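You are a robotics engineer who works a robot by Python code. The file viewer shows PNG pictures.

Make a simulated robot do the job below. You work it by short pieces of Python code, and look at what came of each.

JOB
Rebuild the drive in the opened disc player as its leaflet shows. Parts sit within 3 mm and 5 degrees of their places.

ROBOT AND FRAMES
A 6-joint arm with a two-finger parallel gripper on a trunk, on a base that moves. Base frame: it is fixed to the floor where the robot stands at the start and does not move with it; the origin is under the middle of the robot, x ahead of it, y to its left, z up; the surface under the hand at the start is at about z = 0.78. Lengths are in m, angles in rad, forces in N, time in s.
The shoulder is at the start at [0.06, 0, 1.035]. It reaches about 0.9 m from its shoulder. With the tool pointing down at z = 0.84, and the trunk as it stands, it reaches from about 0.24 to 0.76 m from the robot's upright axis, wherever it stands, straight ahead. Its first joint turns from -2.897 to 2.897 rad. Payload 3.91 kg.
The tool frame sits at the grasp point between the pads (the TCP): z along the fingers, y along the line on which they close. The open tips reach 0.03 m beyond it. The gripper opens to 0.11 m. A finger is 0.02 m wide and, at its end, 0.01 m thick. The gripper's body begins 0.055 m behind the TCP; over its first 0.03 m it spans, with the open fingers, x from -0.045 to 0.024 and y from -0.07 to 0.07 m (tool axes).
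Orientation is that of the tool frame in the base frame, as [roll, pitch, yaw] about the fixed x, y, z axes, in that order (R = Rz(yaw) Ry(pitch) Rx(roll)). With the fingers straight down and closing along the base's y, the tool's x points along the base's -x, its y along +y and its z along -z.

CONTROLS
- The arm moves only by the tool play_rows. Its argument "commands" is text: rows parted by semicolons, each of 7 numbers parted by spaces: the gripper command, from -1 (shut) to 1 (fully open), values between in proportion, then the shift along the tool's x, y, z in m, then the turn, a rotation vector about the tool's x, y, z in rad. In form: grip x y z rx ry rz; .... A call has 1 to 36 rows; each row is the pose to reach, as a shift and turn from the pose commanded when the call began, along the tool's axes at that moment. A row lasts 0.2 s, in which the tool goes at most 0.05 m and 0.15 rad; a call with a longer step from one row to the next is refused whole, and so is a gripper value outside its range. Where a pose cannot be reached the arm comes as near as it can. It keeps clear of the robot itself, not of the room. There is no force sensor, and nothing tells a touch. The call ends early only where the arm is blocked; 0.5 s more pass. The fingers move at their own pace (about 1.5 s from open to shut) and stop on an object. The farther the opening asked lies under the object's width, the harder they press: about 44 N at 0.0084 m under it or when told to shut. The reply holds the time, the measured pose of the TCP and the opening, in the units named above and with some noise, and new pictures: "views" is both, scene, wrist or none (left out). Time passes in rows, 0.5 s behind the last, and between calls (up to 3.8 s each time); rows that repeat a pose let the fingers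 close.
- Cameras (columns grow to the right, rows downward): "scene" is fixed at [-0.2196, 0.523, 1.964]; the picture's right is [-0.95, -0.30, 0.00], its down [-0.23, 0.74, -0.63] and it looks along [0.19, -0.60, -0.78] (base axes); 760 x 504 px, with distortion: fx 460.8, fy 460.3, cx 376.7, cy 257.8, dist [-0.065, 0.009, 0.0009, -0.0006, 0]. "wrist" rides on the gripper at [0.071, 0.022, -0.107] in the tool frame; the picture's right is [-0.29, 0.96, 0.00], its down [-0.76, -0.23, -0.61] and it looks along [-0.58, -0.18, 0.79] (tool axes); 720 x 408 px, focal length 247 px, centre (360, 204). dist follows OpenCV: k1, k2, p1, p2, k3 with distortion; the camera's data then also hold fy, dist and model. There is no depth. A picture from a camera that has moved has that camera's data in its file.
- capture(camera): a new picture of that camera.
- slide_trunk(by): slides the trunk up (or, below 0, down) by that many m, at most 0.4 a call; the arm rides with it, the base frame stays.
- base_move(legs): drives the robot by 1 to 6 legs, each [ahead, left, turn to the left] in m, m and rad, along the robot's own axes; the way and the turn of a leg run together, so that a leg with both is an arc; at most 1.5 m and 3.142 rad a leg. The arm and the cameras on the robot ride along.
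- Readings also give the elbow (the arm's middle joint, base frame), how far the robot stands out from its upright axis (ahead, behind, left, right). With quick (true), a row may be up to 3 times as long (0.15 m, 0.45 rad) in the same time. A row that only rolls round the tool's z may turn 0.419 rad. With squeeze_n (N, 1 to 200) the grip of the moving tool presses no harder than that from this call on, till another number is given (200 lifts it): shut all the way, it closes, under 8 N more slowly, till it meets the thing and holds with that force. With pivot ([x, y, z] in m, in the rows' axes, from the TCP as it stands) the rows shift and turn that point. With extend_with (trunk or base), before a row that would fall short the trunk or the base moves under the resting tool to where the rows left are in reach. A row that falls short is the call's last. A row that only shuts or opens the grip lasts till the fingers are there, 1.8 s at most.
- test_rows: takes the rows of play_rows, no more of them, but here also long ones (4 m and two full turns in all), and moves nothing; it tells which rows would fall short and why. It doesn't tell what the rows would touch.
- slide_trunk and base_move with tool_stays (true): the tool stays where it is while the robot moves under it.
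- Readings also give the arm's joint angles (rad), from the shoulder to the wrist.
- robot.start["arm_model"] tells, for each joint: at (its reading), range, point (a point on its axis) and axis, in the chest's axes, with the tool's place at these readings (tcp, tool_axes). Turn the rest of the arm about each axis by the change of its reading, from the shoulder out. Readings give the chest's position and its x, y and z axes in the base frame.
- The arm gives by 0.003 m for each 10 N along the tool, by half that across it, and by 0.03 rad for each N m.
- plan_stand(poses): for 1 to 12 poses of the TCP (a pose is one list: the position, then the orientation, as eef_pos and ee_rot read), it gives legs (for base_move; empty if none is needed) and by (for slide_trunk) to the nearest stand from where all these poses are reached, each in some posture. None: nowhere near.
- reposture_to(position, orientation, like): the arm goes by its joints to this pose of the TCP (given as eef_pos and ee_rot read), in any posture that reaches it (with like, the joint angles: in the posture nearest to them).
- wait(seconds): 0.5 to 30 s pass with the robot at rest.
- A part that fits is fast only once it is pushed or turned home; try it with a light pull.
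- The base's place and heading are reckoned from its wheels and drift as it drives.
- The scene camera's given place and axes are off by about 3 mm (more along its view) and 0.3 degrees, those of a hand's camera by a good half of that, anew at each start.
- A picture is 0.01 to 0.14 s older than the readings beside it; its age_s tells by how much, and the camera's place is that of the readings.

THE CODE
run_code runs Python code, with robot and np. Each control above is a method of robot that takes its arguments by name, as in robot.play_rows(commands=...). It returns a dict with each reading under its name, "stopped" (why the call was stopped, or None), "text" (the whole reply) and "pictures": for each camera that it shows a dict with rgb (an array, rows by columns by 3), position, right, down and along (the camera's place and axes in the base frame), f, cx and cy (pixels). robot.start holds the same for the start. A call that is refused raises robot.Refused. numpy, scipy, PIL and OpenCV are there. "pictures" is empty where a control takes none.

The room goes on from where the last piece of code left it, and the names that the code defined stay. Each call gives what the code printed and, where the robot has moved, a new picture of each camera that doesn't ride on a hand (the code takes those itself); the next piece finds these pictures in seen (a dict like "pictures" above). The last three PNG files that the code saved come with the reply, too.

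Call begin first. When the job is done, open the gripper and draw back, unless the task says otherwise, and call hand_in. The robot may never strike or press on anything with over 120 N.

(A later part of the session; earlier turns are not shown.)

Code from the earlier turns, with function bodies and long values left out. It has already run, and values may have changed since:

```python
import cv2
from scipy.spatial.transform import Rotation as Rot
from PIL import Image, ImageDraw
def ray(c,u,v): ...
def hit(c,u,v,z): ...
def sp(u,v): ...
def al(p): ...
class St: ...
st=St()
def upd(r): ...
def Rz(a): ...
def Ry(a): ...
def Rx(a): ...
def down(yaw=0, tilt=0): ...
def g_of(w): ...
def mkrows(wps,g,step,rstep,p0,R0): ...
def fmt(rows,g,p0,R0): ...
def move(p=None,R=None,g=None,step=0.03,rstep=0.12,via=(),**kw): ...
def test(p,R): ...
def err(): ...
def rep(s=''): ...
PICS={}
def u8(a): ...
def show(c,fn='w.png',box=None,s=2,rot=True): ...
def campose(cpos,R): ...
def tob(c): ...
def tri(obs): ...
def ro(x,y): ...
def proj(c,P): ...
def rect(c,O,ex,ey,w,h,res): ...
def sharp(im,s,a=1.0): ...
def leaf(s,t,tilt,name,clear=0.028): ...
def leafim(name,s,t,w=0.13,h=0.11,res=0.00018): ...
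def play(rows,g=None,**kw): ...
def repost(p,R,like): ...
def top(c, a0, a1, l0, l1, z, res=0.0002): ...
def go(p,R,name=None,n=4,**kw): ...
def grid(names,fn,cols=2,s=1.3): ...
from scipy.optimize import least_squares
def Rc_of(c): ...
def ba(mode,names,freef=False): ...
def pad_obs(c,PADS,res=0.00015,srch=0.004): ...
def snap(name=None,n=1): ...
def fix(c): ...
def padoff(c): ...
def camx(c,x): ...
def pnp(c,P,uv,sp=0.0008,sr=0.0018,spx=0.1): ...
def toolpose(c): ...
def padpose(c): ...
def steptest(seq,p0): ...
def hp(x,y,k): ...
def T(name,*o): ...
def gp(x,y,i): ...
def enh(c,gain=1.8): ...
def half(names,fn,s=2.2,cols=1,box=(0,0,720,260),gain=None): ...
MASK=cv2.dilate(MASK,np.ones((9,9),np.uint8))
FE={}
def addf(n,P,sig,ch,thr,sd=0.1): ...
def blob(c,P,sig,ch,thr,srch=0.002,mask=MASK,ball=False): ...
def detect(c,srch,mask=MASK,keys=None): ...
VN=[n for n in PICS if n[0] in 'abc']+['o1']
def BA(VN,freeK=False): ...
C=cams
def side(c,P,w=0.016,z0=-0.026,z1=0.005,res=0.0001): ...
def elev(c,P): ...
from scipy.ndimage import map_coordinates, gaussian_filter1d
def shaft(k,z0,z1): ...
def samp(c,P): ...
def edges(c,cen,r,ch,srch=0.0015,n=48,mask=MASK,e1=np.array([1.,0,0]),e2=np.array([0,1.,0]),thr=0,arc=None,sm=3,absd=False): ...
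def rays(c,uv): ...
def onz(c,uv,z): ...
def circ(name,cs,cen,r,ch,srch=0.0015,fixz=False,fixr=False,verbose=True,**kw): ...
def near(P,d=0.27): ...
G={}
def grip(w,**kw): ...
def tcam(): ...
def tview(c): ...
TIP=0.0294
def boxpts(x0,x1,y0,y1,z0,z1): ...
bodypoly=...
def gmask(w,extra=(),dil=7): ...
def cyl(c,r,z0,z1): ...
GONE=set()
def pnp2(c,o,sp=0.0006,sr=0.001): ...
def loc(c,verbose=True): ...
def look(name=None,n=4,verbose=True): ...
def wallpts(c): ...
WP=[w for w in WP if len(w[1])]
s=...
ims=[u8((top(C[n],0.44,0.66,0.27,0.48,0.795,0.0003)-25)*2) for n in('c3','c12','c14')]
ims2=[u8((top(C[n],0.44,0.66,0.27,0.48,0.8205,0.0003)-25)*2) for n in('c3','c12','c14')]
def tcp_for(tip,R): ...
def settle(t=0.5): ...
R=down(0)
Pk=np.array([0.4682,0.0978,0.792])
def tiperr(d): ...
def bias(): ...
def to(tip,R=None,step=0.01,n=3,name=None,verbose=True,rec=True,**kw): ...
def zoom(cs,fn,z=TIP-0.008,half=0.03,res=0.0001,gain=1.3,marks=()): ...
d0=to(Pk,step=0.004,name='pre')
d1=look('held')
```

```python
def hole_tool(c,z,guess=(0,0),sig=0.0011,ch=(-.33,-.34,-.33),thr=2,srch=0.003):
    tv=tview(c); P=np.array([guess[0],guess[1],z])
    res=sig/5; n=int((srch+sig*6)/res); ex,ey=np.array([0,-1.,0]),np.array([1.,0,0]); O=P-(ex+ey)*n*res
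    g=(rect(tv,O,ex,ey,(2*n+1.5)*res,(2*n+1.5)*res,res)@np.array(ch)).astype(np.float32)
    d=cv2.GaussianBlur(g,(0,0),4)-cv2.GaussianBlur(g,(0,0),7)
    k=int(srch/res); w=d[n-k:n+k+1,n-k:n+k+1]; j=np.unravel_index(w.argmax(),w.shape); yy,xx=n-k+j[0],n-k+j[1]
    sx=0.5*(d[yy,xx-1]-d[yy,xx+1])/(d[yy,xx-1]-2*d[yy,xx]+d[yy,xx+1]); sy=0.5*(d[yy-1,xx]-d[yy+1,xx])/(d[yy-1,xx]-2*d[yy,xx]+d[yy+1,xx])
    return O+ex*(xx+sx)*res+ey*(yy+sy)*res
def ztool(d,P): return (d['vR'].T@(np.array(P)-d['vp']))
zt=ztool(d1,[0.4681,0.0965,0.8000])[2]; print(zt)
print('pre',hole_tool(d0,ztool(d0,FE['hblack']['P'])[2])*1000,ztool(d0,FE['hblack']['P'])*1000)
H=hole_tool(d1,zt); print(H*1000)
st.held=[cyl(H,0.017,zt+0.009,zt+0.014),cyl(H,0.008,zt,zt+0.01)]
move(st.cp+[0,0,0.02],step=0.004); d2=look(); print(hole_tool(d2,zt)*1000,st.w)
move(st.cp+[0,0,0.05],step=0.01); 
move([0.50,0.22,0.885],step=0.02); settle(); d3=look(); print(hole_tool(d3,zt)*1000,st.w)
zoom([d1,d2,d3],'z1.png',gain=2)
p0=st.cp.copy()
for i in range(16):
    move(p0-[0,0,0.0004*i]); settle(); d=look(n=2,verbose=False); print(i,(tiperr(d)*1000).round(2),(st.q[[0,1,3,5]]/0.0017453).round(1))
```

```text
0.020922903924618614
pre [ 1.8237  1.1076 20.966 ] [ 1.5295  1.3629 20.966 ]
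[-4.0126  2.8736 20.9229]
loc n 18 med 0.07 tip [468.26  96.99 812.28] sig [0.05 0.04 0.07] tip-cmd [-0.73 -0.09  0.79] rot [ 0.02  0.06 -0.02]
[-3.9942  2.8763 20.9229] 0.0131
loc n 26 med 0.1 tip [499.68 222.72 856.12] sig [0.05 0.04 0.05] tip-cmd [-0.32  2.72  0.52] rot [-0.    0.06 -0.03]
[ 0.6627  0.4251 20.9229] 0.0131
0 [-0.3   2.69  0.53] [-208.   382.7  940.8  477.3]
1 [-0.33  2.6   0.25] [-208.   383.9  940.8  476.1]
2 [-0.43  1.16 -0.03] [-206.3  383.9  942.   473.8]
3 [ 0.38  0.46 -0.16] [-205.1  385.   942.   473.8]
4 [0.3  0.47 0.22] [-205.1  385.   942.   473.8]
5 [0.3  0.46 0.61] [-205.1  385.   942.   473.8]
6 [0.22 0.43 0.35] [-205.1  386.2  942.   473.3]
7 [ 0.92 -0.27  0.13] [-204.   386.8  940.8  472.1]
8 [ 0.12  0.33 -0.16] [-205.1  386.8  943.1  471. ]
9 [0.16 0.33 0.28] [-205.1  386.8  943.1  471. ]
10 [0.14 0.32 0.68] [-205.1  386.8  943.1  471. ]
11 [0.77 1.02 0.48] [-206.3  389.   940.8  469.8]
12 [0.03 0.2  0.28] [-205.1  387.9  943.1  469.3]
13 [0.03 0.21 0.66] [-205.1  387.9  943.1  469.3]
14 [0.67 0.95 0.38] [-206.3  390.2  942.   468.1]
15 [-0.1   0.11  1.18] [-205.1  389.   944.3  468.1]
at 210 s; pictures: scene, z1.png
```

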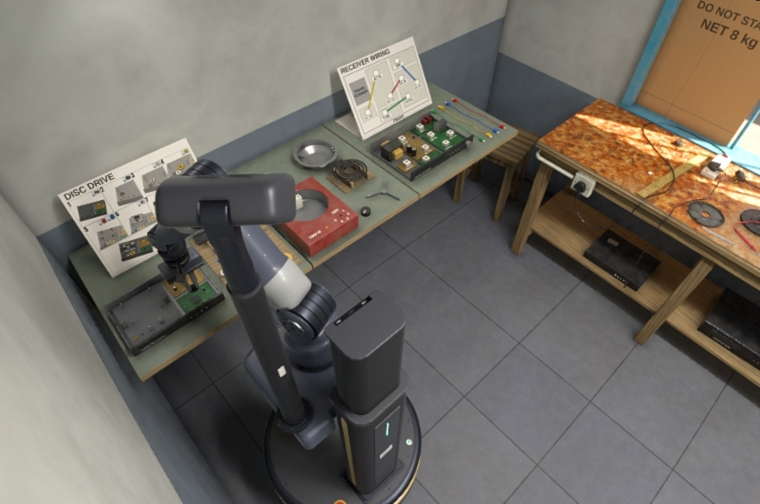

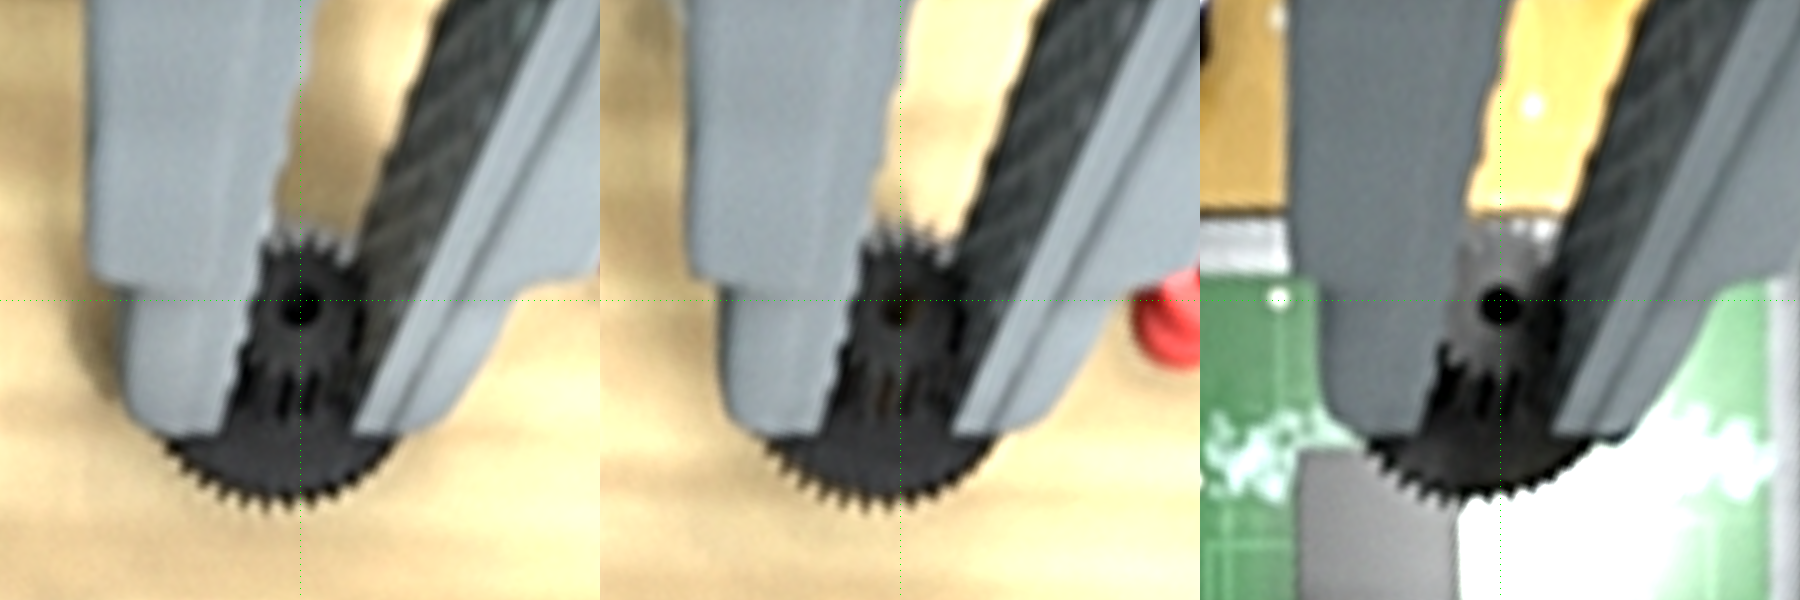

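```python
def circ_tool(c,cen,r,ch,srch=0.001,arc=None,usemask=True,fixr=True,n=48,thr=1,**kw):
    tv=tview(c); x=np.r_[cen[0],cen[1],r]; z=cen[2]; m=gmask(c['w'],(),3) if usemask else None
    for it in range(3):
        e=edges(tv,np.array([x[0],x[1],z]),x[2],ch,srch,n=n,mask=m,arc=arc,thr=thr,**kw)
        if len(e)<4: return None
        Q=onz(tv,e,z)[:,:2]
        s=least_squares(lambda y:np.r_[(np.linalg.norm(Q-y[:2],axis=1)-y[2])*1000,(y[2]-r)*(1e6 if fixr else 1)],x,loss='cauchy',f_scale=0.15,x_scale=1e-3); x=s.x
    return np.r_[x[0],x[1],z,x[2]]*1000,len(e),np.median(abs(s.fun)).round(2)
NW=(-.33,-.34,-.33)
for d,g0 in ((d0,(.0016,.0013)),(d1,(.0006,.0003)),(d2,(.0006,.0003)),(d3,(.0006,.0003))):
    z=ztool(d0,FE['hblack']['P'])[2] if d is d0 else zt
    print('hole',circ_tool(d,[*g0,z],0.002,NW,fixr=False,usemask=False,n=24),'rim',circ_tool(d,[*g0,z+0.0122],0.01537,(-1,0,0),arc=lambda t:t<0.1))
```

```text
hole (array([ 1.5175,  1.384 , 20.966 ,  1.969 ]), 24, np.float64(0.03)) rim (array([ 1.0944,  1.2636, 33.166 , 15.37  ]), 17, np.float64(0.09))
hole (array([ 0.7918,  0.1207, 20.9229,  2.0339]), 24, np.float64(0.05)) rim (array([ 0.4568,  0.062 , 33.1229, 15.37  ]), 15, np.float64(0.06))
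hole (array([ 0.8571,  0.2979, 20.9229,  1.8912]), 24, np.float64(0.18)) rim (array([ 0.3788, -0.0319, 33.1229, 15.37  ]), 15, np.float64(0.09))
hole (array([ 0.8371,  0.1261, 20.9229,  1.8926]), 24, np.float64(0.03)) rim (array([ 0.2462,  0.2087, 33.1229, 15.37  ]), 15, np.float64(0.07))
at 210 s; pictures: none, as the robot has not moved
```

```python
st.pt=np.array([0.0008,0.00012,zt+0.013])
st.held=[cyl(st.pt,0.017,zt+0.009,zt+0.014),cyl(st.pt,0.008,zt,zt+0.01)]
def ptw(d): return d['vp']+d['vR']@st.pt
def pterr(d): return ptw(d)-(d['cp']+d['cR']@st.pt)
def pto(P,R=None,step=0.001,n=3,name=None,rec=True,**kw):
    R=st.cR if R is None else R; P=np.array(P,float)
    move(P-bias()-R@st.pt,R,step=step,**kw); settle()
    d=look(name,n,verbose=False); e=pterr(d)
    if rec and np.max(d.get('sig',[9]))<0.5: st.bh.append(e)
    print('pto',(P*1000).round(1),'miss',((ptw(d)-P)*1000).round(2),'err',(e*1000).round(2),'n',len(d.get('res',[])),'sig',d.get('sig',np.zeros(3)).round(2),'rot',np.degrees(Rot.from_matrix(d['vR']@d['cR'].T).as_rotvec()).round(2),'w',st.w)
    return d
def at(k,z): 
    P=FE[k]['P'].copy(); P[2]=z; return P
st.bh=[np.array([.3,.4,.4])/1000]
pto(at('pin1',0.848),step=0.015,rec=False)
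pto(at('pin1',0.828),step=0.004,rec=False); da=st.c
pto(at('pin1',0.822)); st.bh=st.bh[-1:]
for z in (0.819,0.816,0.814,0.812): pto(at('pin1',z))
print(st.c['res']); show(st.c,'w1.png'); zoom([da,st.c],'z1.png',gain=2)
```

```text
pto [490.8 407.  848. ] miss [ 0.26 -0.87 -0.27] err [ 0.56 -0.47  0.13] n 15 sig [0.11 0.09 0.19] rot [-0.03  0.07 -0.  ] w 0.013
pto [490.8 407.  828. ] miss [-0.02 -0.45  0.12] err [ 0.28 -0.05  0.52] n 13 sig [0.11 0.1  0.19] rot [-0.01  0.05  0.04] w 0.013
pto [490.8 407.  822. ] miss [ 0.16 -0.62  0.77] err [ 0.46 -0.22  1.17] n 13 sig [0.11 0.09 0.18] rot [0.02 0.06 0.04] w 0.013
pto [490.8 407.  819. ] miss [ 0.15  1.   -0.44] err [0.61 0.78 0.73] n 12 sig [0.12 0.1  0.19] rot [-0.02  0.08 -0.  ] w 0.013
pto [490.8 407.  816. ] miss [ 0.02 -0.08 -1.26] err [ 0.56  0.2  -0.31] n 13 sig [0.11 0.1  0.18] rot [-0.02  0.08  0.  ] w 0.013
pto [490.8 407.  814. ] miss [ 0.09 -1.46 -0.79] err [ 0.63 -1.2  -0.26] n 11 sig [0.11 0.1  0.17] rot [-0.09  0.03 -0.02] w 0.013
pto [490.8 407.  812. ] miss [-0.58 -0.69 -0.31] err [-0.01 -0.8   0.02] n 13 sig [0.11 0.1  0.18] rot [-0.03  0.07  0.05] w 0.013
{'g0': np.float64(0.08), 'g1': np.float64(0.05), 'g2': np.float64(0.03), 'g3': np.float64(0.11), 'g9': np.float64(0.04), 'g10': np.float64(0.06), 'g11': np.float64(0.1), 'g12': np.float64(0.04), 'g15': np.float64(0.07), 'pin2': np.float64(0.1), 'pin3': np.float64(0.23), 'dFR': np.float64(0.41), 'pinion': np.float64(0.74)}
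at 223 s; pictures: scene, w1.png, z1.png
```

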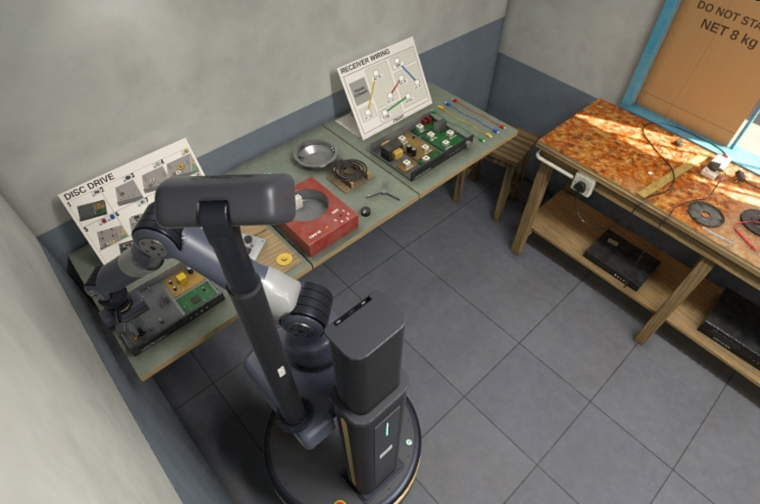

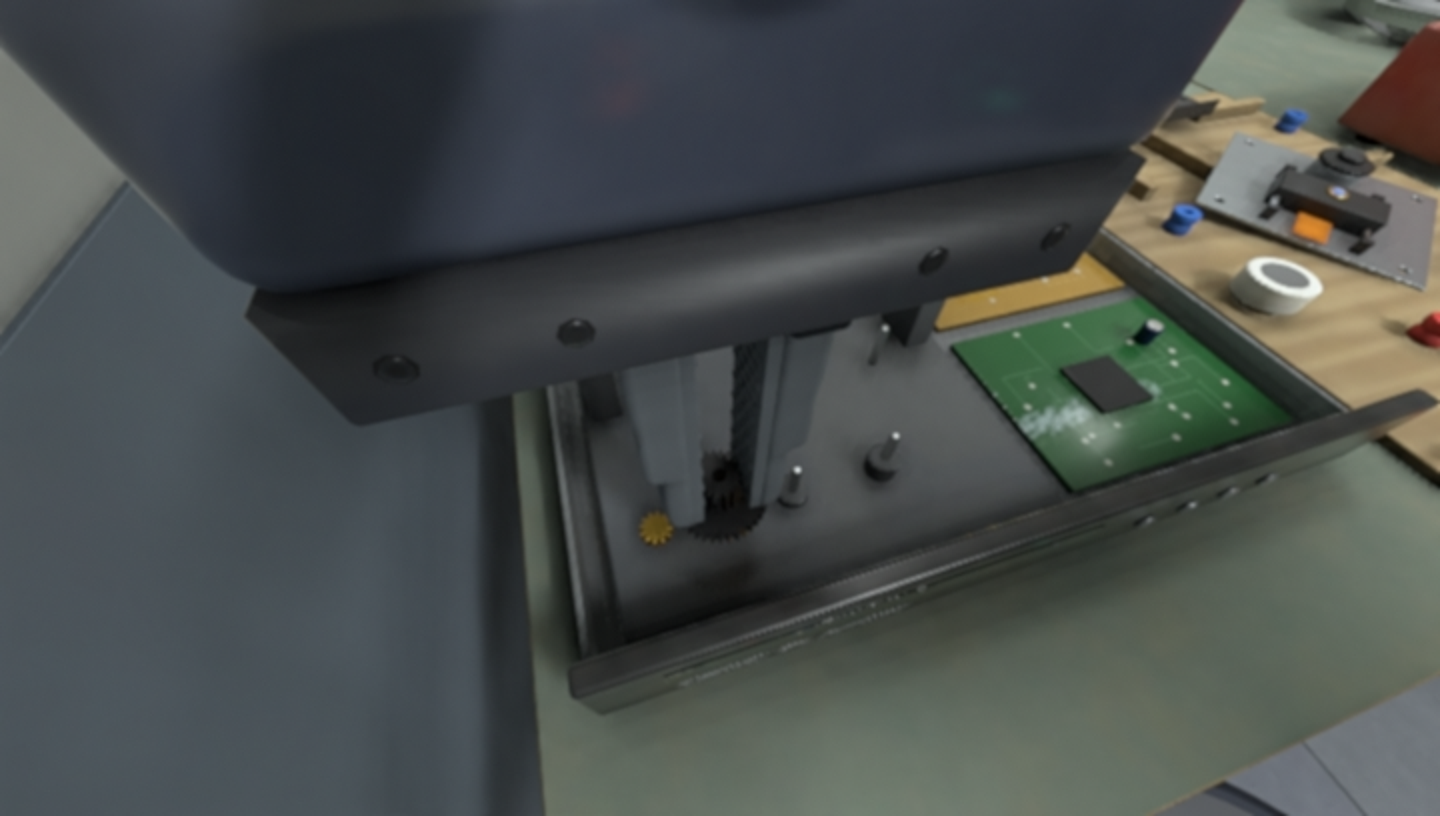

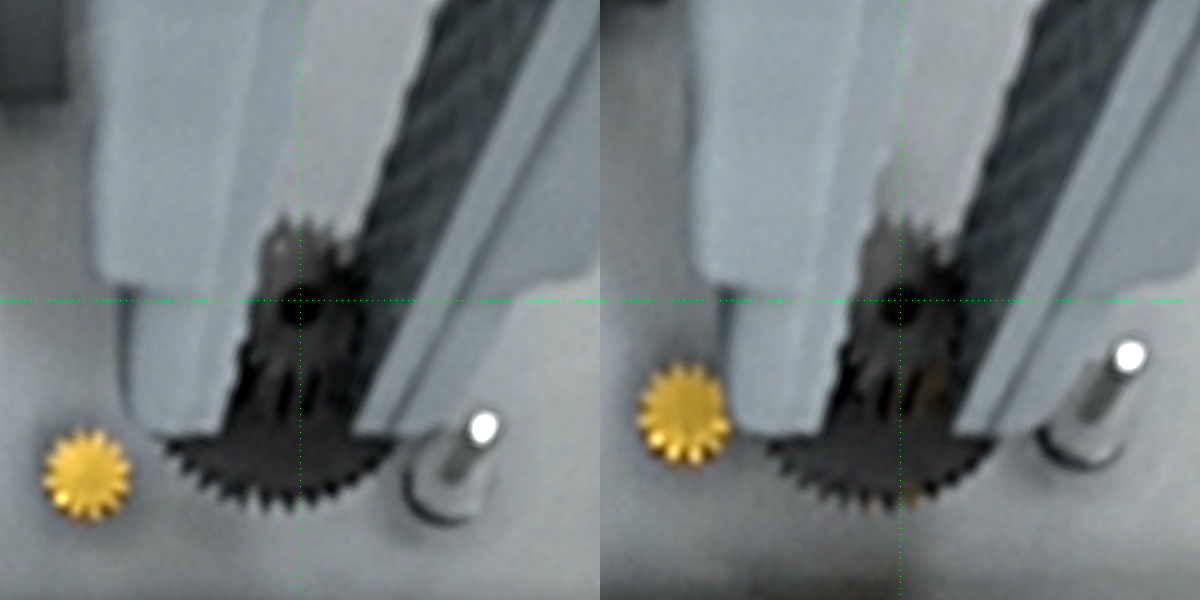

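```python
def bias():
    if not st.bh: return np.zeros(3)
    h=np.array(st.bh[-6:]); w=0.7**np.arange(len(h))[::-1]; return (h*w[:,None]).sum(0)/w.sum()
def approach(P,z0,z1,tol=0.0006,dz=0.0007,tries=6):
    z=z0
    while True:
        for t in range(tries):
            d=pto([P[0],P[1],z],n=2)
            m=ptw(d)-[P[0],P[1],z]
            if np.hypot(m[0],m[1])<tol or z>z1+2*dz: break
        if z<=z1+1e-9: return d
        z=max(z1,z-dz)
def sink(P,z0,z1,dz=0.001,stall=0.0017,chk=None):
    z=z0
    while z>z1+1e-9:
        z=max(z1,z-dz); d=pto([P[0],P[1],z],n=2,rec=False); m=ptw(d)-[P[0],P[1],z]
        if chk: print('      ',chk(d))
        if m[2]>stall: print('STALL'); return False
    return True
P=FE['pin1']['P']
approach(P,0.8112,0.8098)
chk=lambda d:(circ_tool(d,[0.0008,0.0001,zt],0.002,NW,fixr=False,usemask=False,n=24))
ok=sink(P,0.8098,0.802,chk=chk)
zoom([da,st.c],'z1.png',gain=2)
```

```text
pto [490.8 407.  811.2] miss [-0.04  0.28 -0.23] err [ 0.33 -0.2  -0.16] n 11 sig [0.12 0.11 0.2 ] rot [-0.03  0.08  0.05] w 0.013
pto [490.8 407.  810.5] miss [ 0.06  0.1  -0.73] err [ 0.42 -0.28 -0.73] n 11 sig [0.12 0.11 0.19] rot [-0.06  0.04  0.02] w 0.013
pto [490.8 407.  809.8] miss [0.07 0.11 0.03] err [ 0.44 -0.24 -0.27] n 12 sig [0.12 0.11 0.18] rot [-0.05  0.04  0.02] w 0.013
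pto [490.8 407.  808.8] miss [0.06 0.43 0.39] err [0.45 0.07 0.06] n 9 sig [0.14 0.14 0.2 ] rot [-0.04 -0.   -0.05] w 0.013
       (array([ 0.7906,  0.2156, 20.9229,  2.0923]), 24, np.float64(0.1))
pto [490.8 407.  807.8] miss [-0.19  0.52  0.7 ] err [0.19 0.16 0.37] n 9 sig [0.15 0.15 0.21] rot [0.02 0.07 0.01] w 0.013
       (array([ 0.8201,  0.1787, 20.9229,  2.0144]), 24, np.float64(0.05))
pto [490.8 407.  806.8] miss [-0.49 -0.09  1.03] err [-0.11 -0.46  0.7 ] n 9 sig [0.15 0.14 0.2 ] rot [ 0.05  0.02 -0.06] w 0.013
       (array([ 0.801 ,  0.3273, 20.9229,  1.9361]), 24, np.float64(0.14))
pto [490.8 407.  805.8] miss [-0.25  0.11  1.1 ] err [ 0.13 -0.25  0.77] n 9 sig [0.15 0.14 0.2 ] rot [ 0.01 -0.03  0.01] w 0.013
       (array([ 0.907 ,  0.4344, 20.9229,  1.8908]), 24, np.float64(0.11))
pto [490.8 407.  804.8] miss [ 0.15 -0.08  0.22] err [ 0.54 -0.44 -0.11] n 8 sig [0.15 0.16 0.23] rot [ 0.04  0.08 -0.02] w 0.013
       (array([ 0.7533,  0.2029, 20.9229,  1.9541]), 24, np.float64(0.11))
pto [490.8 407.  803.8] miss [ 0.23 -0.18 -0.23] err [ 0.61 -0.54 -0.56] n 9 sig [0.14 0.16 0.22] rot [-0.08  0.02 -0.03] w 0.013
       (array([ 0.929 ,  0.2975, 20.9229,  1.9236]), 24, np.float64(0.11))
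pto [490.8 407.  802.8] miss [0.05 0.11 0.21] err [ 0.43 -0.25 -0.12] n 8 sig [0.14 0.16 0.22] rot [-0.03  0.08  0.01] w 0.013
       (array([ 0.7959,  0.2413, 20.9229,  2.0138]), 24, np.float64(0.1))
pto [490.8 407.  802. ] miss [0.04 0.11 0.07] err [ 0.43 -0.25 -0.26] n 8 sig [0.15 0.16 0.22] rot [-0.04 -0.02  0.02] w 0.013
       (array([ 0.8437,  0.1854, 20.9229,  2.0547]), 24, np.float64(0.07))
at 234 s; pictures: scene, z1.png
```

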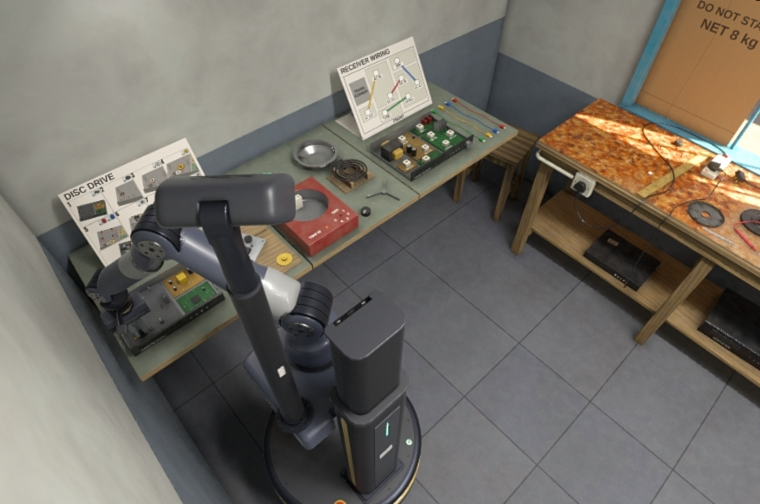

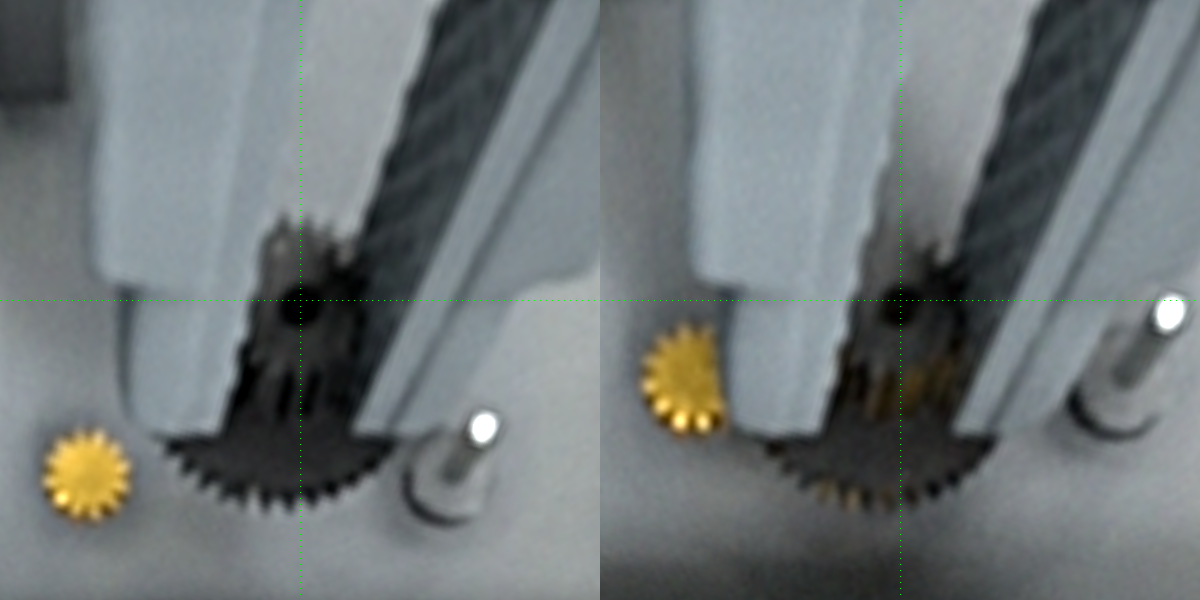

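```python
ok=sink(P,0.802,0.7955,chk=chk)
zoom([da,st.c],'z1.png',gain=2)
```

```text
pto [490.8 407.  801. ] miss [0.01 0.24 0.23] err [ 0.4  -0.13 -0.1 ] n 8 sig [0.14 0.15 0.21] rot [-0.04  0.04  0.01] w 0.013
       (array([ 0.5881,  0.2753, 20.9229,  1.8068]), 24, np.float64(0.04))
pto [490.8 407.  800. ] miss [0.25 0.34 0.15] err [ 0.63 -0.02 -0.18] n 7 sig [0.15 0.16 0.22] rot [-0.02  0.11 -0.08] w 0.013
       (array([ 0.7531,  0.2747, 20.9229,  1.9977]), 24, np.float64(0.09))
pto [490.8 407.  799. ] miss [0.08 0.27 0.17] err [ 0.47 -0.09 -0.16] n 7 sig [0.16 0.18 0.24] rot [-0.03  0.01  0.  ] w 0.013
       (array([ 0.1808, -0.0764, 20.9229,  1.5954]), 24, np.float64(0.08))
pto [490.8 407.  798. ] miss [0.67 0.42 0.25] err [ 1.06  0.05 -0.08] n 9 sig [0.14 0.15 0.21] rot [-0.17  0.1  -0.05] w 0.013
       (array([ 0.6366,  0.1811, 20.9229,  1.9758]), 17, np.float64(0.05))
pto [490.8 407.  797. ] miss [0.45 0.46 0.53] err [0.83 0.1  0.2 ] n 8 sig [0.15 0.16 0.21] rot [-0.06  0.07  0.01] w 0.013
       (array([ 0.8129,  0.0506, 20.9229,  2.234 ]), 13, np.float64(0.04))
pto [490.8 407.  796. ] miss [0.38 0.71 1.67] err [0.76 0.35 1.34] n 7 sig [0.15 0.16 0.22] rot [0.09 0.04 0.01] w 0.0127
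       (array([ 1.3952,  0.0619, 20.9229,  2.6842]), 12, np.float64(0.03))
pto [490.8 407.  795.5] miss [0.4  0.72 2.19] err [0.78 0.36 1.86] n 7 sig [0.15 0.16 0.22] rot [0.1  0.04 0.  ] w 0.0127
       (array([ 1.5582,  0.1613, 20.9229,  2.7544]), 12, np.float64(0.05))
STALL
at 240 s; pictures: scene, z1.png
```

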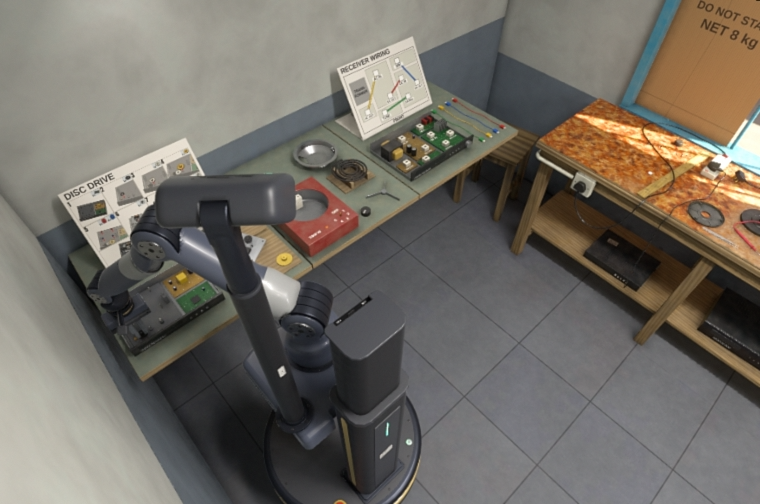

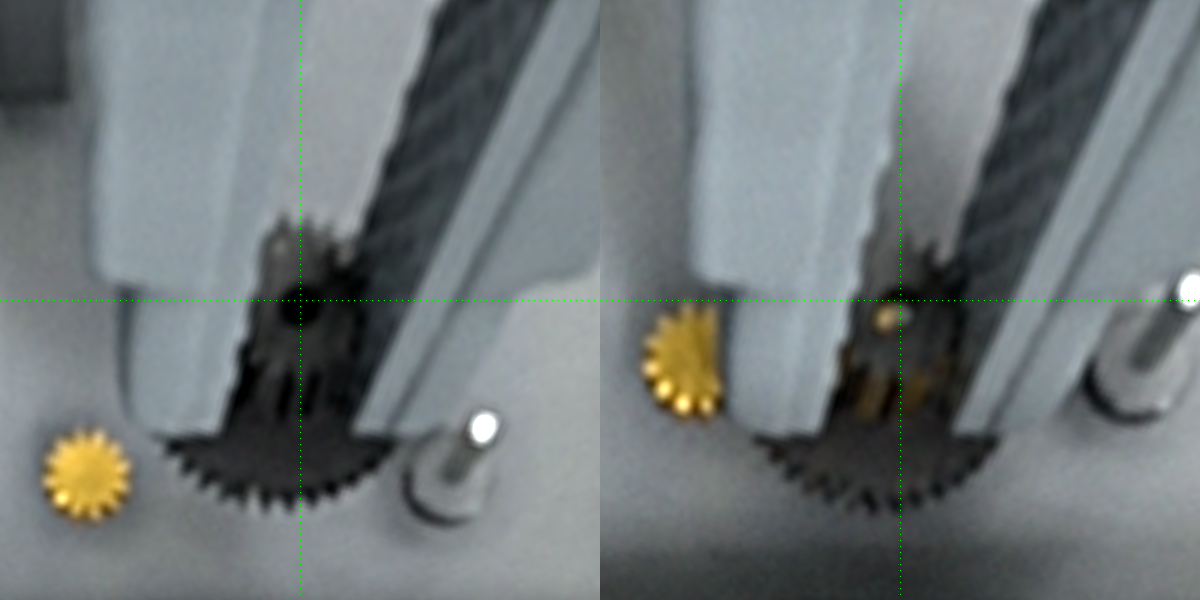

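```python
def stereo_z(cs,a0,a1,l0,l1,zs,res=0.0003,hp=0.003):
    out=[]
    for z in zs:
        ims=[]
        for c in cs:
            g=np.log(top(c,a0,a1,l0,l1,z,res).mean(-1)+1); g=cv2.GaussianBlur(g,(0,0),0.0006/res)-cv2.GaussianBlur(g,(0,0),hp/res); g=g-g.mean(); ims.append(g.ravel()/np.linalg.norm(g))
        I=np.array(ims); cc=I@I.T; out.append((cc.sum()-len(cs))/(len(cs)*(len(cs)-1)))
    out=np.array(out); return zs[out.argmax()],out.max()
zs=np.arange(0.778,0.794,0.0002)
print('board',stereo_z([C['b1'],C['b3']],0.502,0.52,-0.04,0.03,zs), stereo_z([C['b2'],C['b3']],0.502,0.53,-0.09,-0.03,zs), stereo_z([C['b4'],C['b5']],0.63,0.67,0.10,0.12,zs), stereo_z([C['b3'],C['b6']],0.63,0.66,-0.08,-0.05,zs))
ims=[]
for n,P in (('a2',G['hwhite'][:3]),('a9',G['hwhite'][:3]),('c4',G['hblack'][:3]),('c15',G['hblack'][:3])):
    c=C[n]; d=P-c['position']; d[2]=0; d/=np.linalg.norm(d); r=0.0208 if n[0]=='a' else 0.0158
    Q=P-d*r; Q[2]=0.790
    im=u8(sharp(side(c,Q,0.02,-0.012,0.008,0.00005),16,1.0)); im[0::20,190:210:2]=(0,255,0); im[160,150:250]=(255,0,0); ims.append(im)
Image.fromarray(np.hstack(ims)).save('s1.png')
```

```text
code37:7: RuntimeWarning: invalid value encountered in log
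  g=np.log(top(c,a0,a1,l0,l1,z,res).mean(-1)+1); g=cv2.GaussianBlur(g,(0,0),0.0006/res)-cv2.GaussianBlur(g,(0,0),hp/res); g=g-g.mean(); ims.append(g.ravel()/np.linalg.norm(g))
board (np.float64(0.778), np.float32(nan)) (np.float64(0.7855999999999992), np.float32(0.8224447)) (np.float64(0.7851999999999992), np.float32(0.97991085)) (np.float64(0.7853999999999992), np.float32(0.8732002))
at 240 s; pictures: s1.png
```

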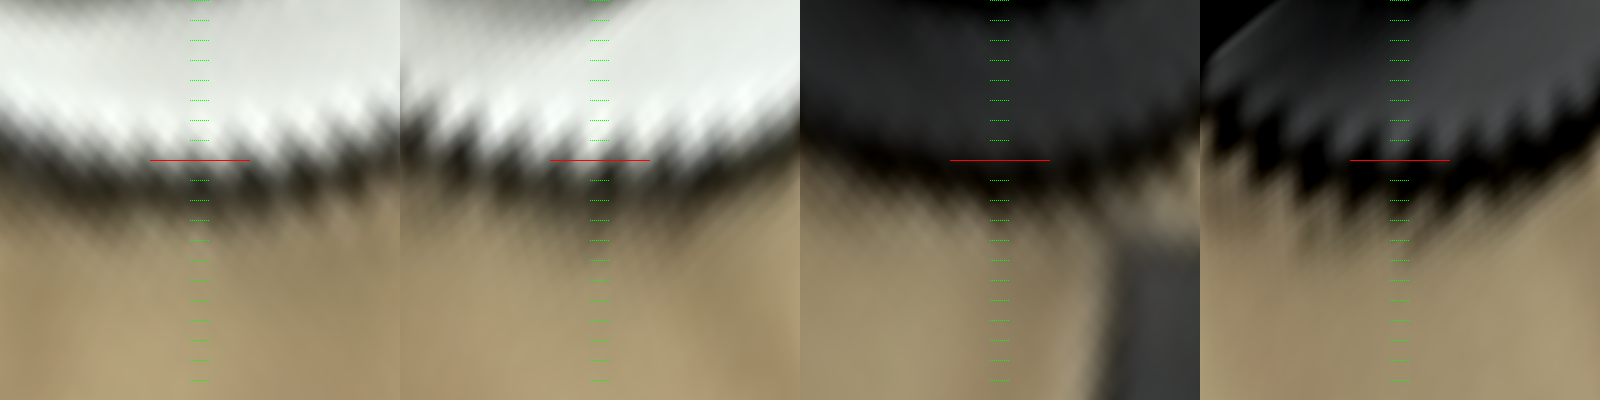

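```python
def release(w,up=0.03,ease=0.001):
    if ease: move(st.cp+[0,0,ease],step=0.001)
    grip(w); st.held=[]
    move(st.cp+[0,0,0.012],step=0.002); move(st.cp+[0,0,up-0.012],step=0.01); settle()
release(0.019,0.045,0.0015)
GONE.add('pin1')
grip(0.05); da=look('v1',6)
go([0.52,0.34,0.885],down(0)); db=look('v2',6)
P=at('pin1',0.8103)
circ('hole',[da,db],P,0.002,NW,0.001,n=24,mask=None)
circ('rim',[da,db],at('pin1',0.798),0.01537,(-1,0,0),0.001,mask=gmask(0.05))
def tops(cs,P,fn,half=0.035,res=0.00012,gain=1.6):
    Image.fromarray(np.hstack([u8(sharp(top(c,P[0]-half,P[0]+half,P[1]-half,P[1]+half,P[2],res),0.0008/res,.8)*gain) for c in cs])).save(fn)
tops([da,db],at('pin1',0.7995),'t1.png',gain=2.2)
```

```text
loc n 15 med 0.06 tip [492.55 408.2  847.08] sig [0.1  0.08 0.17] tip-cmd [1.35 0.97 0.23] rot [-0.04  0.04  0.01]
 p [0.5192 0.3398 0.8841] err mm [-0.8  -0.23 -0.9 ] deg [ 0.03  0.06 -0.04] w 0.0494 q [-0.57  0.81  0.    1.37  0.    0.96  0.58] t 248.0
loc n 24 med 0.08 tip [519.44 339.71 855.52] sig [0.06 0.05 0.1 ] tip-cmd [-0.56 -0.29 -0.08] rot [-0.01  0.03 -0.03]
hole [490.92 407.1  808.61   3.06] views 2 n 50 mad 0.11
rim [490.76 407.53 798.24  15.64] views 2 n 94 mad 0.149
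at 248 s; pictures: scene, t1.png
```

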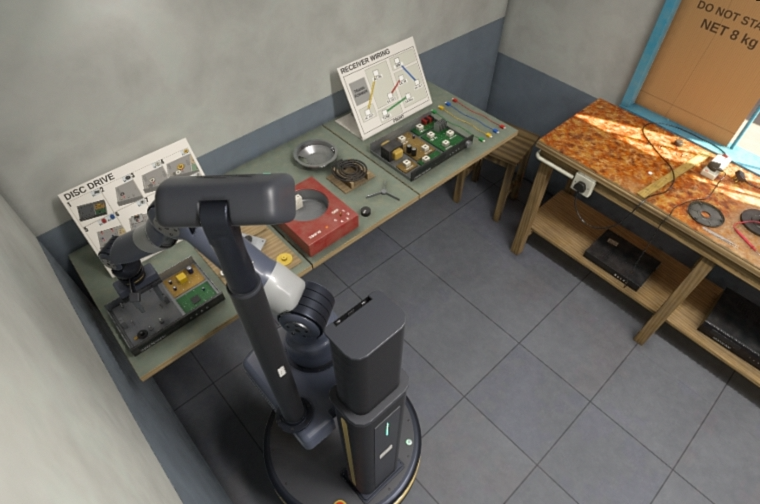

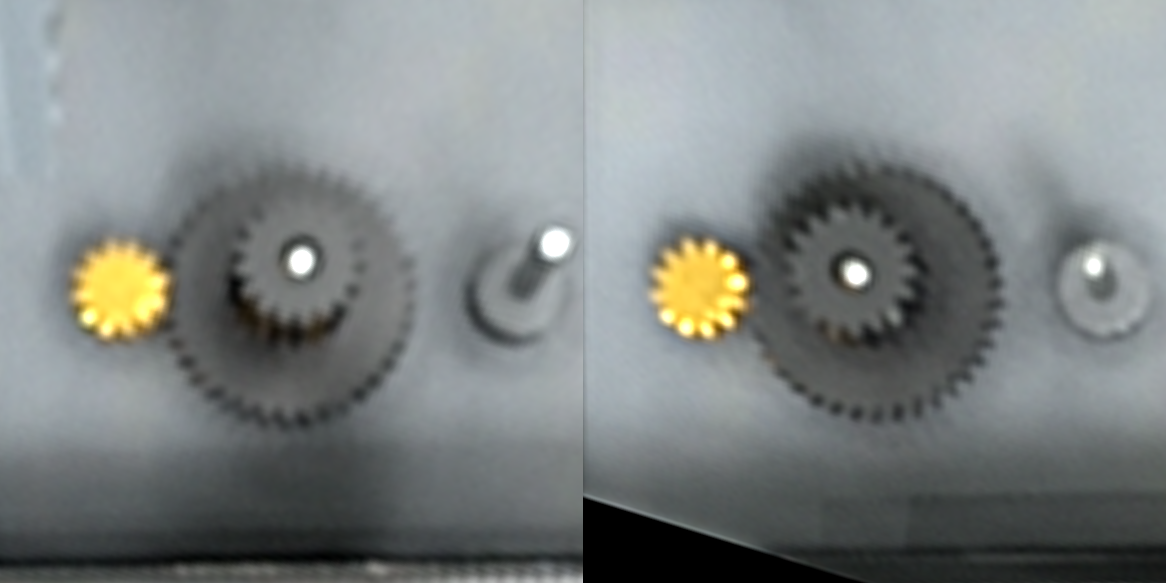

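```python
GONE.discard('pin1'); GONE.add('pinion')
def pick(key,P,ztop,ztip,w,yaw=0,sq=12,zsafe=0.86):
    R=down(yaw); P=np.array([P[0],P[1],ztip]); st.held=[]
    if st.cp[2]-TIP<zsafe: move([*st.cp[:2],zsafe+TIP],step=0.015)
    move(tcp_for([P[0],P[1],zsafe],R),R,g=g_of(w),step=0.025)
    st.bh=[]
    to(P+[0,0,0.03],step=0.01,rec=False); st.bh=[tiperr(st.c)*0.5]
    to(P+[0,0,0.02],step=0.003); to(P+[0,0,0.012],step=0.002); to(P+[0,0,0.004],step=0.002)
    d0=to(P,step=0.001)
    for i in range(3):
        if np.abs(d0['tip']-P).max()<0.0008: break
        d0=to(P,step=0.001)
    GONE.add(key)
    grip(0.0,squeeze_n=sq); print('width',st.w); d1=look(n=6)
    zt=ztool(d1,[P[0],P[1],ztop])[2]
    move(st.cp+[0,0,0.006],step=0.002); move(st.cp+[0,0,0.025],step=0.006); d2=look(n=6); print('width',st.w)
    return d0,d1,d2,zt
d0,d1,d2,zt=pick('hwhite',G['hwhite'],0.8002,0.7918,0.028)
print(zt)
for d in (d0,d1,d2):
    Pt=ztool(d0,[*G['hwhite'][:2],0.8002]); z=Pt[2] if d is d0 else zt; g0=Pt[:2] if d is d0 else (Pt[0],0)
    print(Pt*1000,'hole',circ_tool(d,[*g0,z],0.002,NW,fixr=False,usemask=False,n=24),'rim',circ_tool(d,[*g0,z+0.0105],0.02035,(0,0,1),arc=lambda t:t<0.1))
zoom([d0,d1,d2],'z1.png',gain=1.0)
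```

```text
to [435.5  27.1 821.8] miss [1.92 0.44 1.26] n 12 sig [0.09 0.07 0.12] rot [-0.15  0.05  0.08] w 0.0284
to [435.5  27.1 811.8] miss [-0.4  -0.16 -0.05] n 11 sig [0.09 0.07 0.12] rot [-0.13  0.11  0.1 ] w 0.0284
to [435.5  27.1 803.8] miss [-0.25  0.55 -0.44] n 10 sig [0.09 0.07 0.11] rot [-0.12  0.08  0.08] w 0.0284
to [435.5  27.1 795.8] miss [ 0.26 -1.12 -0.14] n 9 sig [0.09 0.07 0.11] rot [-0.17  0.01  0.07] w 0.0284
to [435.5  27.1 791.8] miss [-0.14  0.98 -0.67] n 9 sig [0.09 0.07 0.1 ] rot [-0.12  0.1   0.07] w 0.0284
to [435.5  27.1 791.8] miss [-0.42 -0.03 -0.33] n 9 sig [0.09 0.07 0.1 ] rot [-0.16  0.06  0.05] w 0.0284
width 0.0152
loc n 7 med 0.06 tip [434.92  27.03 791.52] sig [0.1  0.1  0.11] tip-cmd [ 0.07  0.25 -0.18] rot [-0.01 -0.01  0.08]
loc n 11 med 0.06 tip [435.02  28.02 823.1 ] sig [0.1  0.08 0.14] tip-cmd [0.17 1.24 0.4 ] rot [ 0.01 -0.06  0.12]
width 0.0152
0.02071790483502427
[-0.4131  0.0098 20.6721] hole (array([-0.2656,  0.1499, 20.6721,  2.0016]), 24, np.float64(0.02)) rim (array([-0.7448,  0.3905, 31.1721, 20.35  ]), 17, np.float64(0.11))
[-0.4131  0.0098 20.6721] hole (array([-1.1401,  0.1249, 20.7179,  2.0201]), 18, np.float64(0.06)) rim (array([-1.1596,  0.663 , 31.2179, 20.35  ]), 20, np.float64(0.12))
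[-0.4131  0.0098 20.6721] hole (array([-1.1625,  0.1843, 20.7179,  2.0327]), 20, np.float64(0.04)) rim (array([ 0.147 ,  0.5753, 31.2179, 20.35  ]), 20, np.float64(0.09))
at 265 s; pictures: scene, z1.png
```

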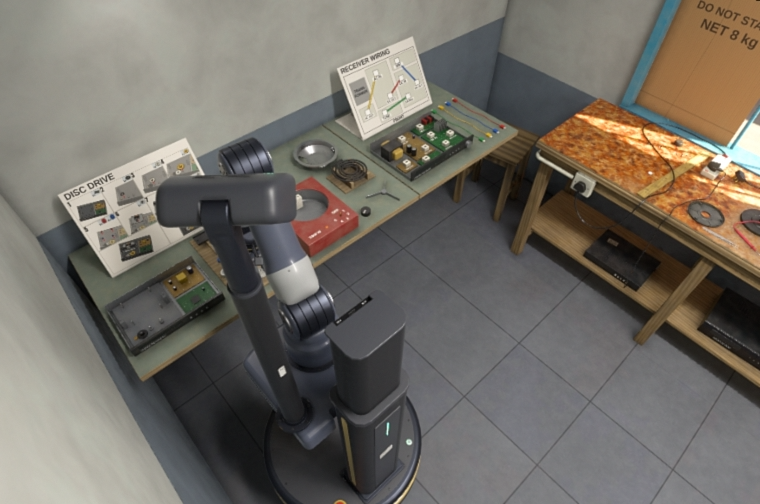

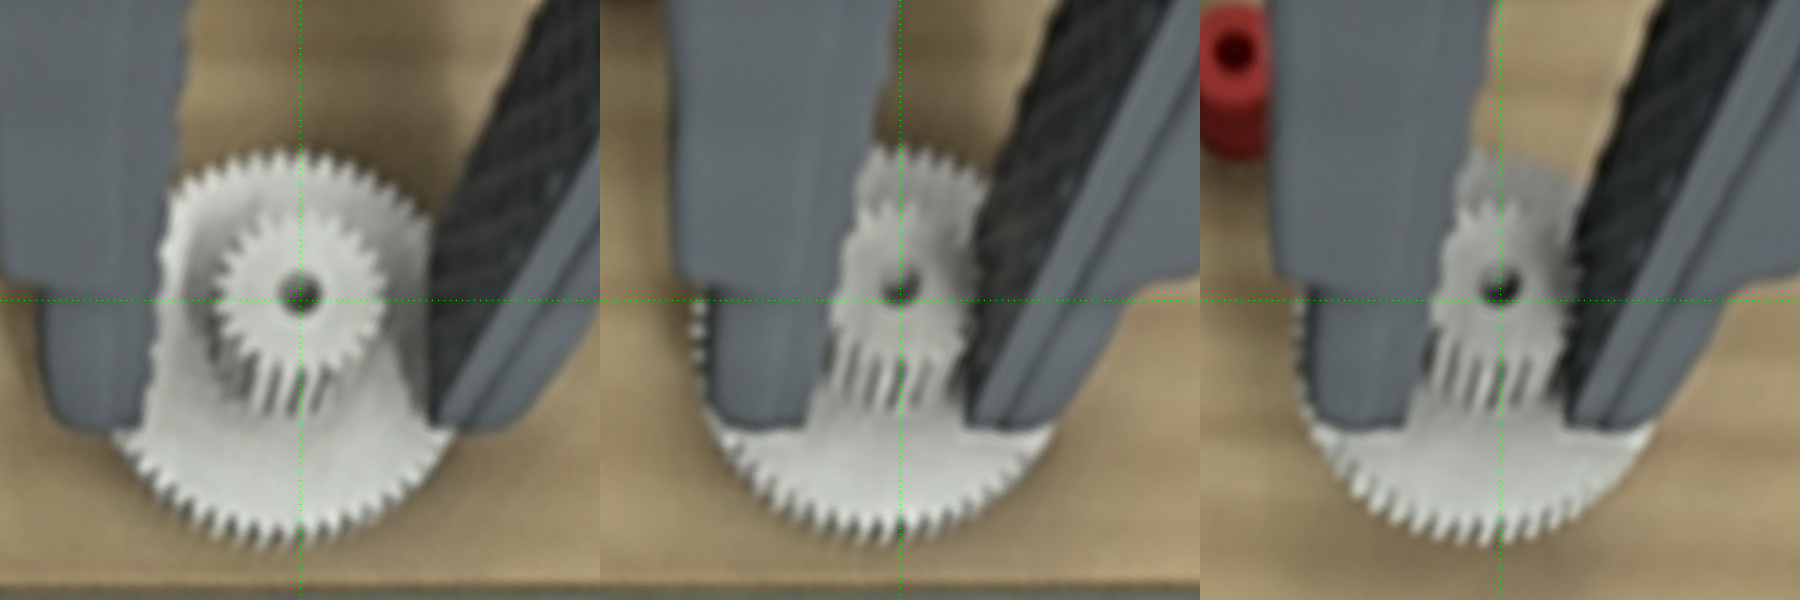

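```python
st.pt=np.array([-0.00115,0.00015,zt+0.015])
st.held=[cyl(st.pt,0.022,zt+0.010,zt+0.015),cyl(st.pt,0.009,zt,zt+0.011)]
def carry(P,R,zsafe=0.85):
    st.bh=[]
    p=st.cp+st.cR@st.pt
    if p[2]<zsafe: move(st.cp+[0,0,zsafe-p[2]],step=0.01)
    pto([P[0],P[1],zsafe],R,step=0.02,rec=False,rstep=0.1)
def hover(P,ztop):
    pto([P[0],P[1],ztop+0.018],step=0.004,rec=False); st.bh=[pterr(st.c)*0.5]
    for dz in (0.013,0.009,0.006,0.0045): pto([P[0],P[1],ztop+dz])
P=FE['pin2']['P']
carry(P,down(60)); da=st.c
hover(P,0.8137)
print(st.c['res'])
chk=lambda d:(circ_tool(d,[*st.pt[:2],zt],0.002,NW,fixr=False,usemask=False,n=24))
print(chk(st.c))
show(st.c,'w1.png'); zoom([d2,da,st.c],'z1.png',gain=1.0)
```

```text
pto [491.  379.4 850. ] miss [-0.76  0.27  0.38] err [-0.76  0.27  0.38] n 14 sig [0.1  0.06 0.18] rot [-0.07  0.06 -0.22] w 0.0152
pto [491.  379.4 831.7] miss [0.56 0.41 0.32] err [0.56 0.41 0.32] n 15 sig [0.1  0.05 0.18] rot [-0.11  0.1  -0.3 ] w 0.0152
pto [491.  379.4 826.7] miss [ 1.32 -0.2   0.18] err [ 1.6  -0.    0.34] n 14 sig [0.09 0.05 0.17] rot [-0.13  0.16 -0.26] w 0.0152
pto [491.  379.4 822.7] miss [-0.34  0.29 -0.17] err [0.72 0.37 0.1 ] n 14 sig [0.08 0.05 0.16] rot [-0.08  0.08 -0.22] w 0.0152
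pto [491.  379.4 819.7] miss [ 0.47 -0.33 -0.12] err [ 1.37 -0.12  0.07] n 12 sig [0.09 0.05 0.18] rot [-0.13  0.1  -0.24] w 0.0152
pto [491.  379.4 818.2] miss [ 0.35 -0.17  0.36] err [ 1.44 -0.09  0.5 ] n 12 sig [0.09 0.05 0.17] rot [-0.09  0.1  -0.24] w 0.0152
{'g0': np.float64(0.05), 'g1': np.float64(0.03), 'g2': np.float64(0.75), 'g3': np.float64(0.19), 'o0': np.float64(0.07), 'o1': np.float64(0.03), 'o2': np.float64(0.1), 'o3': np.float64(0.01), 'o7': np.float64(0.03), 'pin3': np.float64(0.16), 'dFR': np.float64(0.29), 'dBR': np.float64(0.19)}
(array([-1.1141,  0.2401, 20.7179,  2.1262]), 24, np.float64(0.03))
at 279 s; pictures: scene, w1.png, z1.png
```

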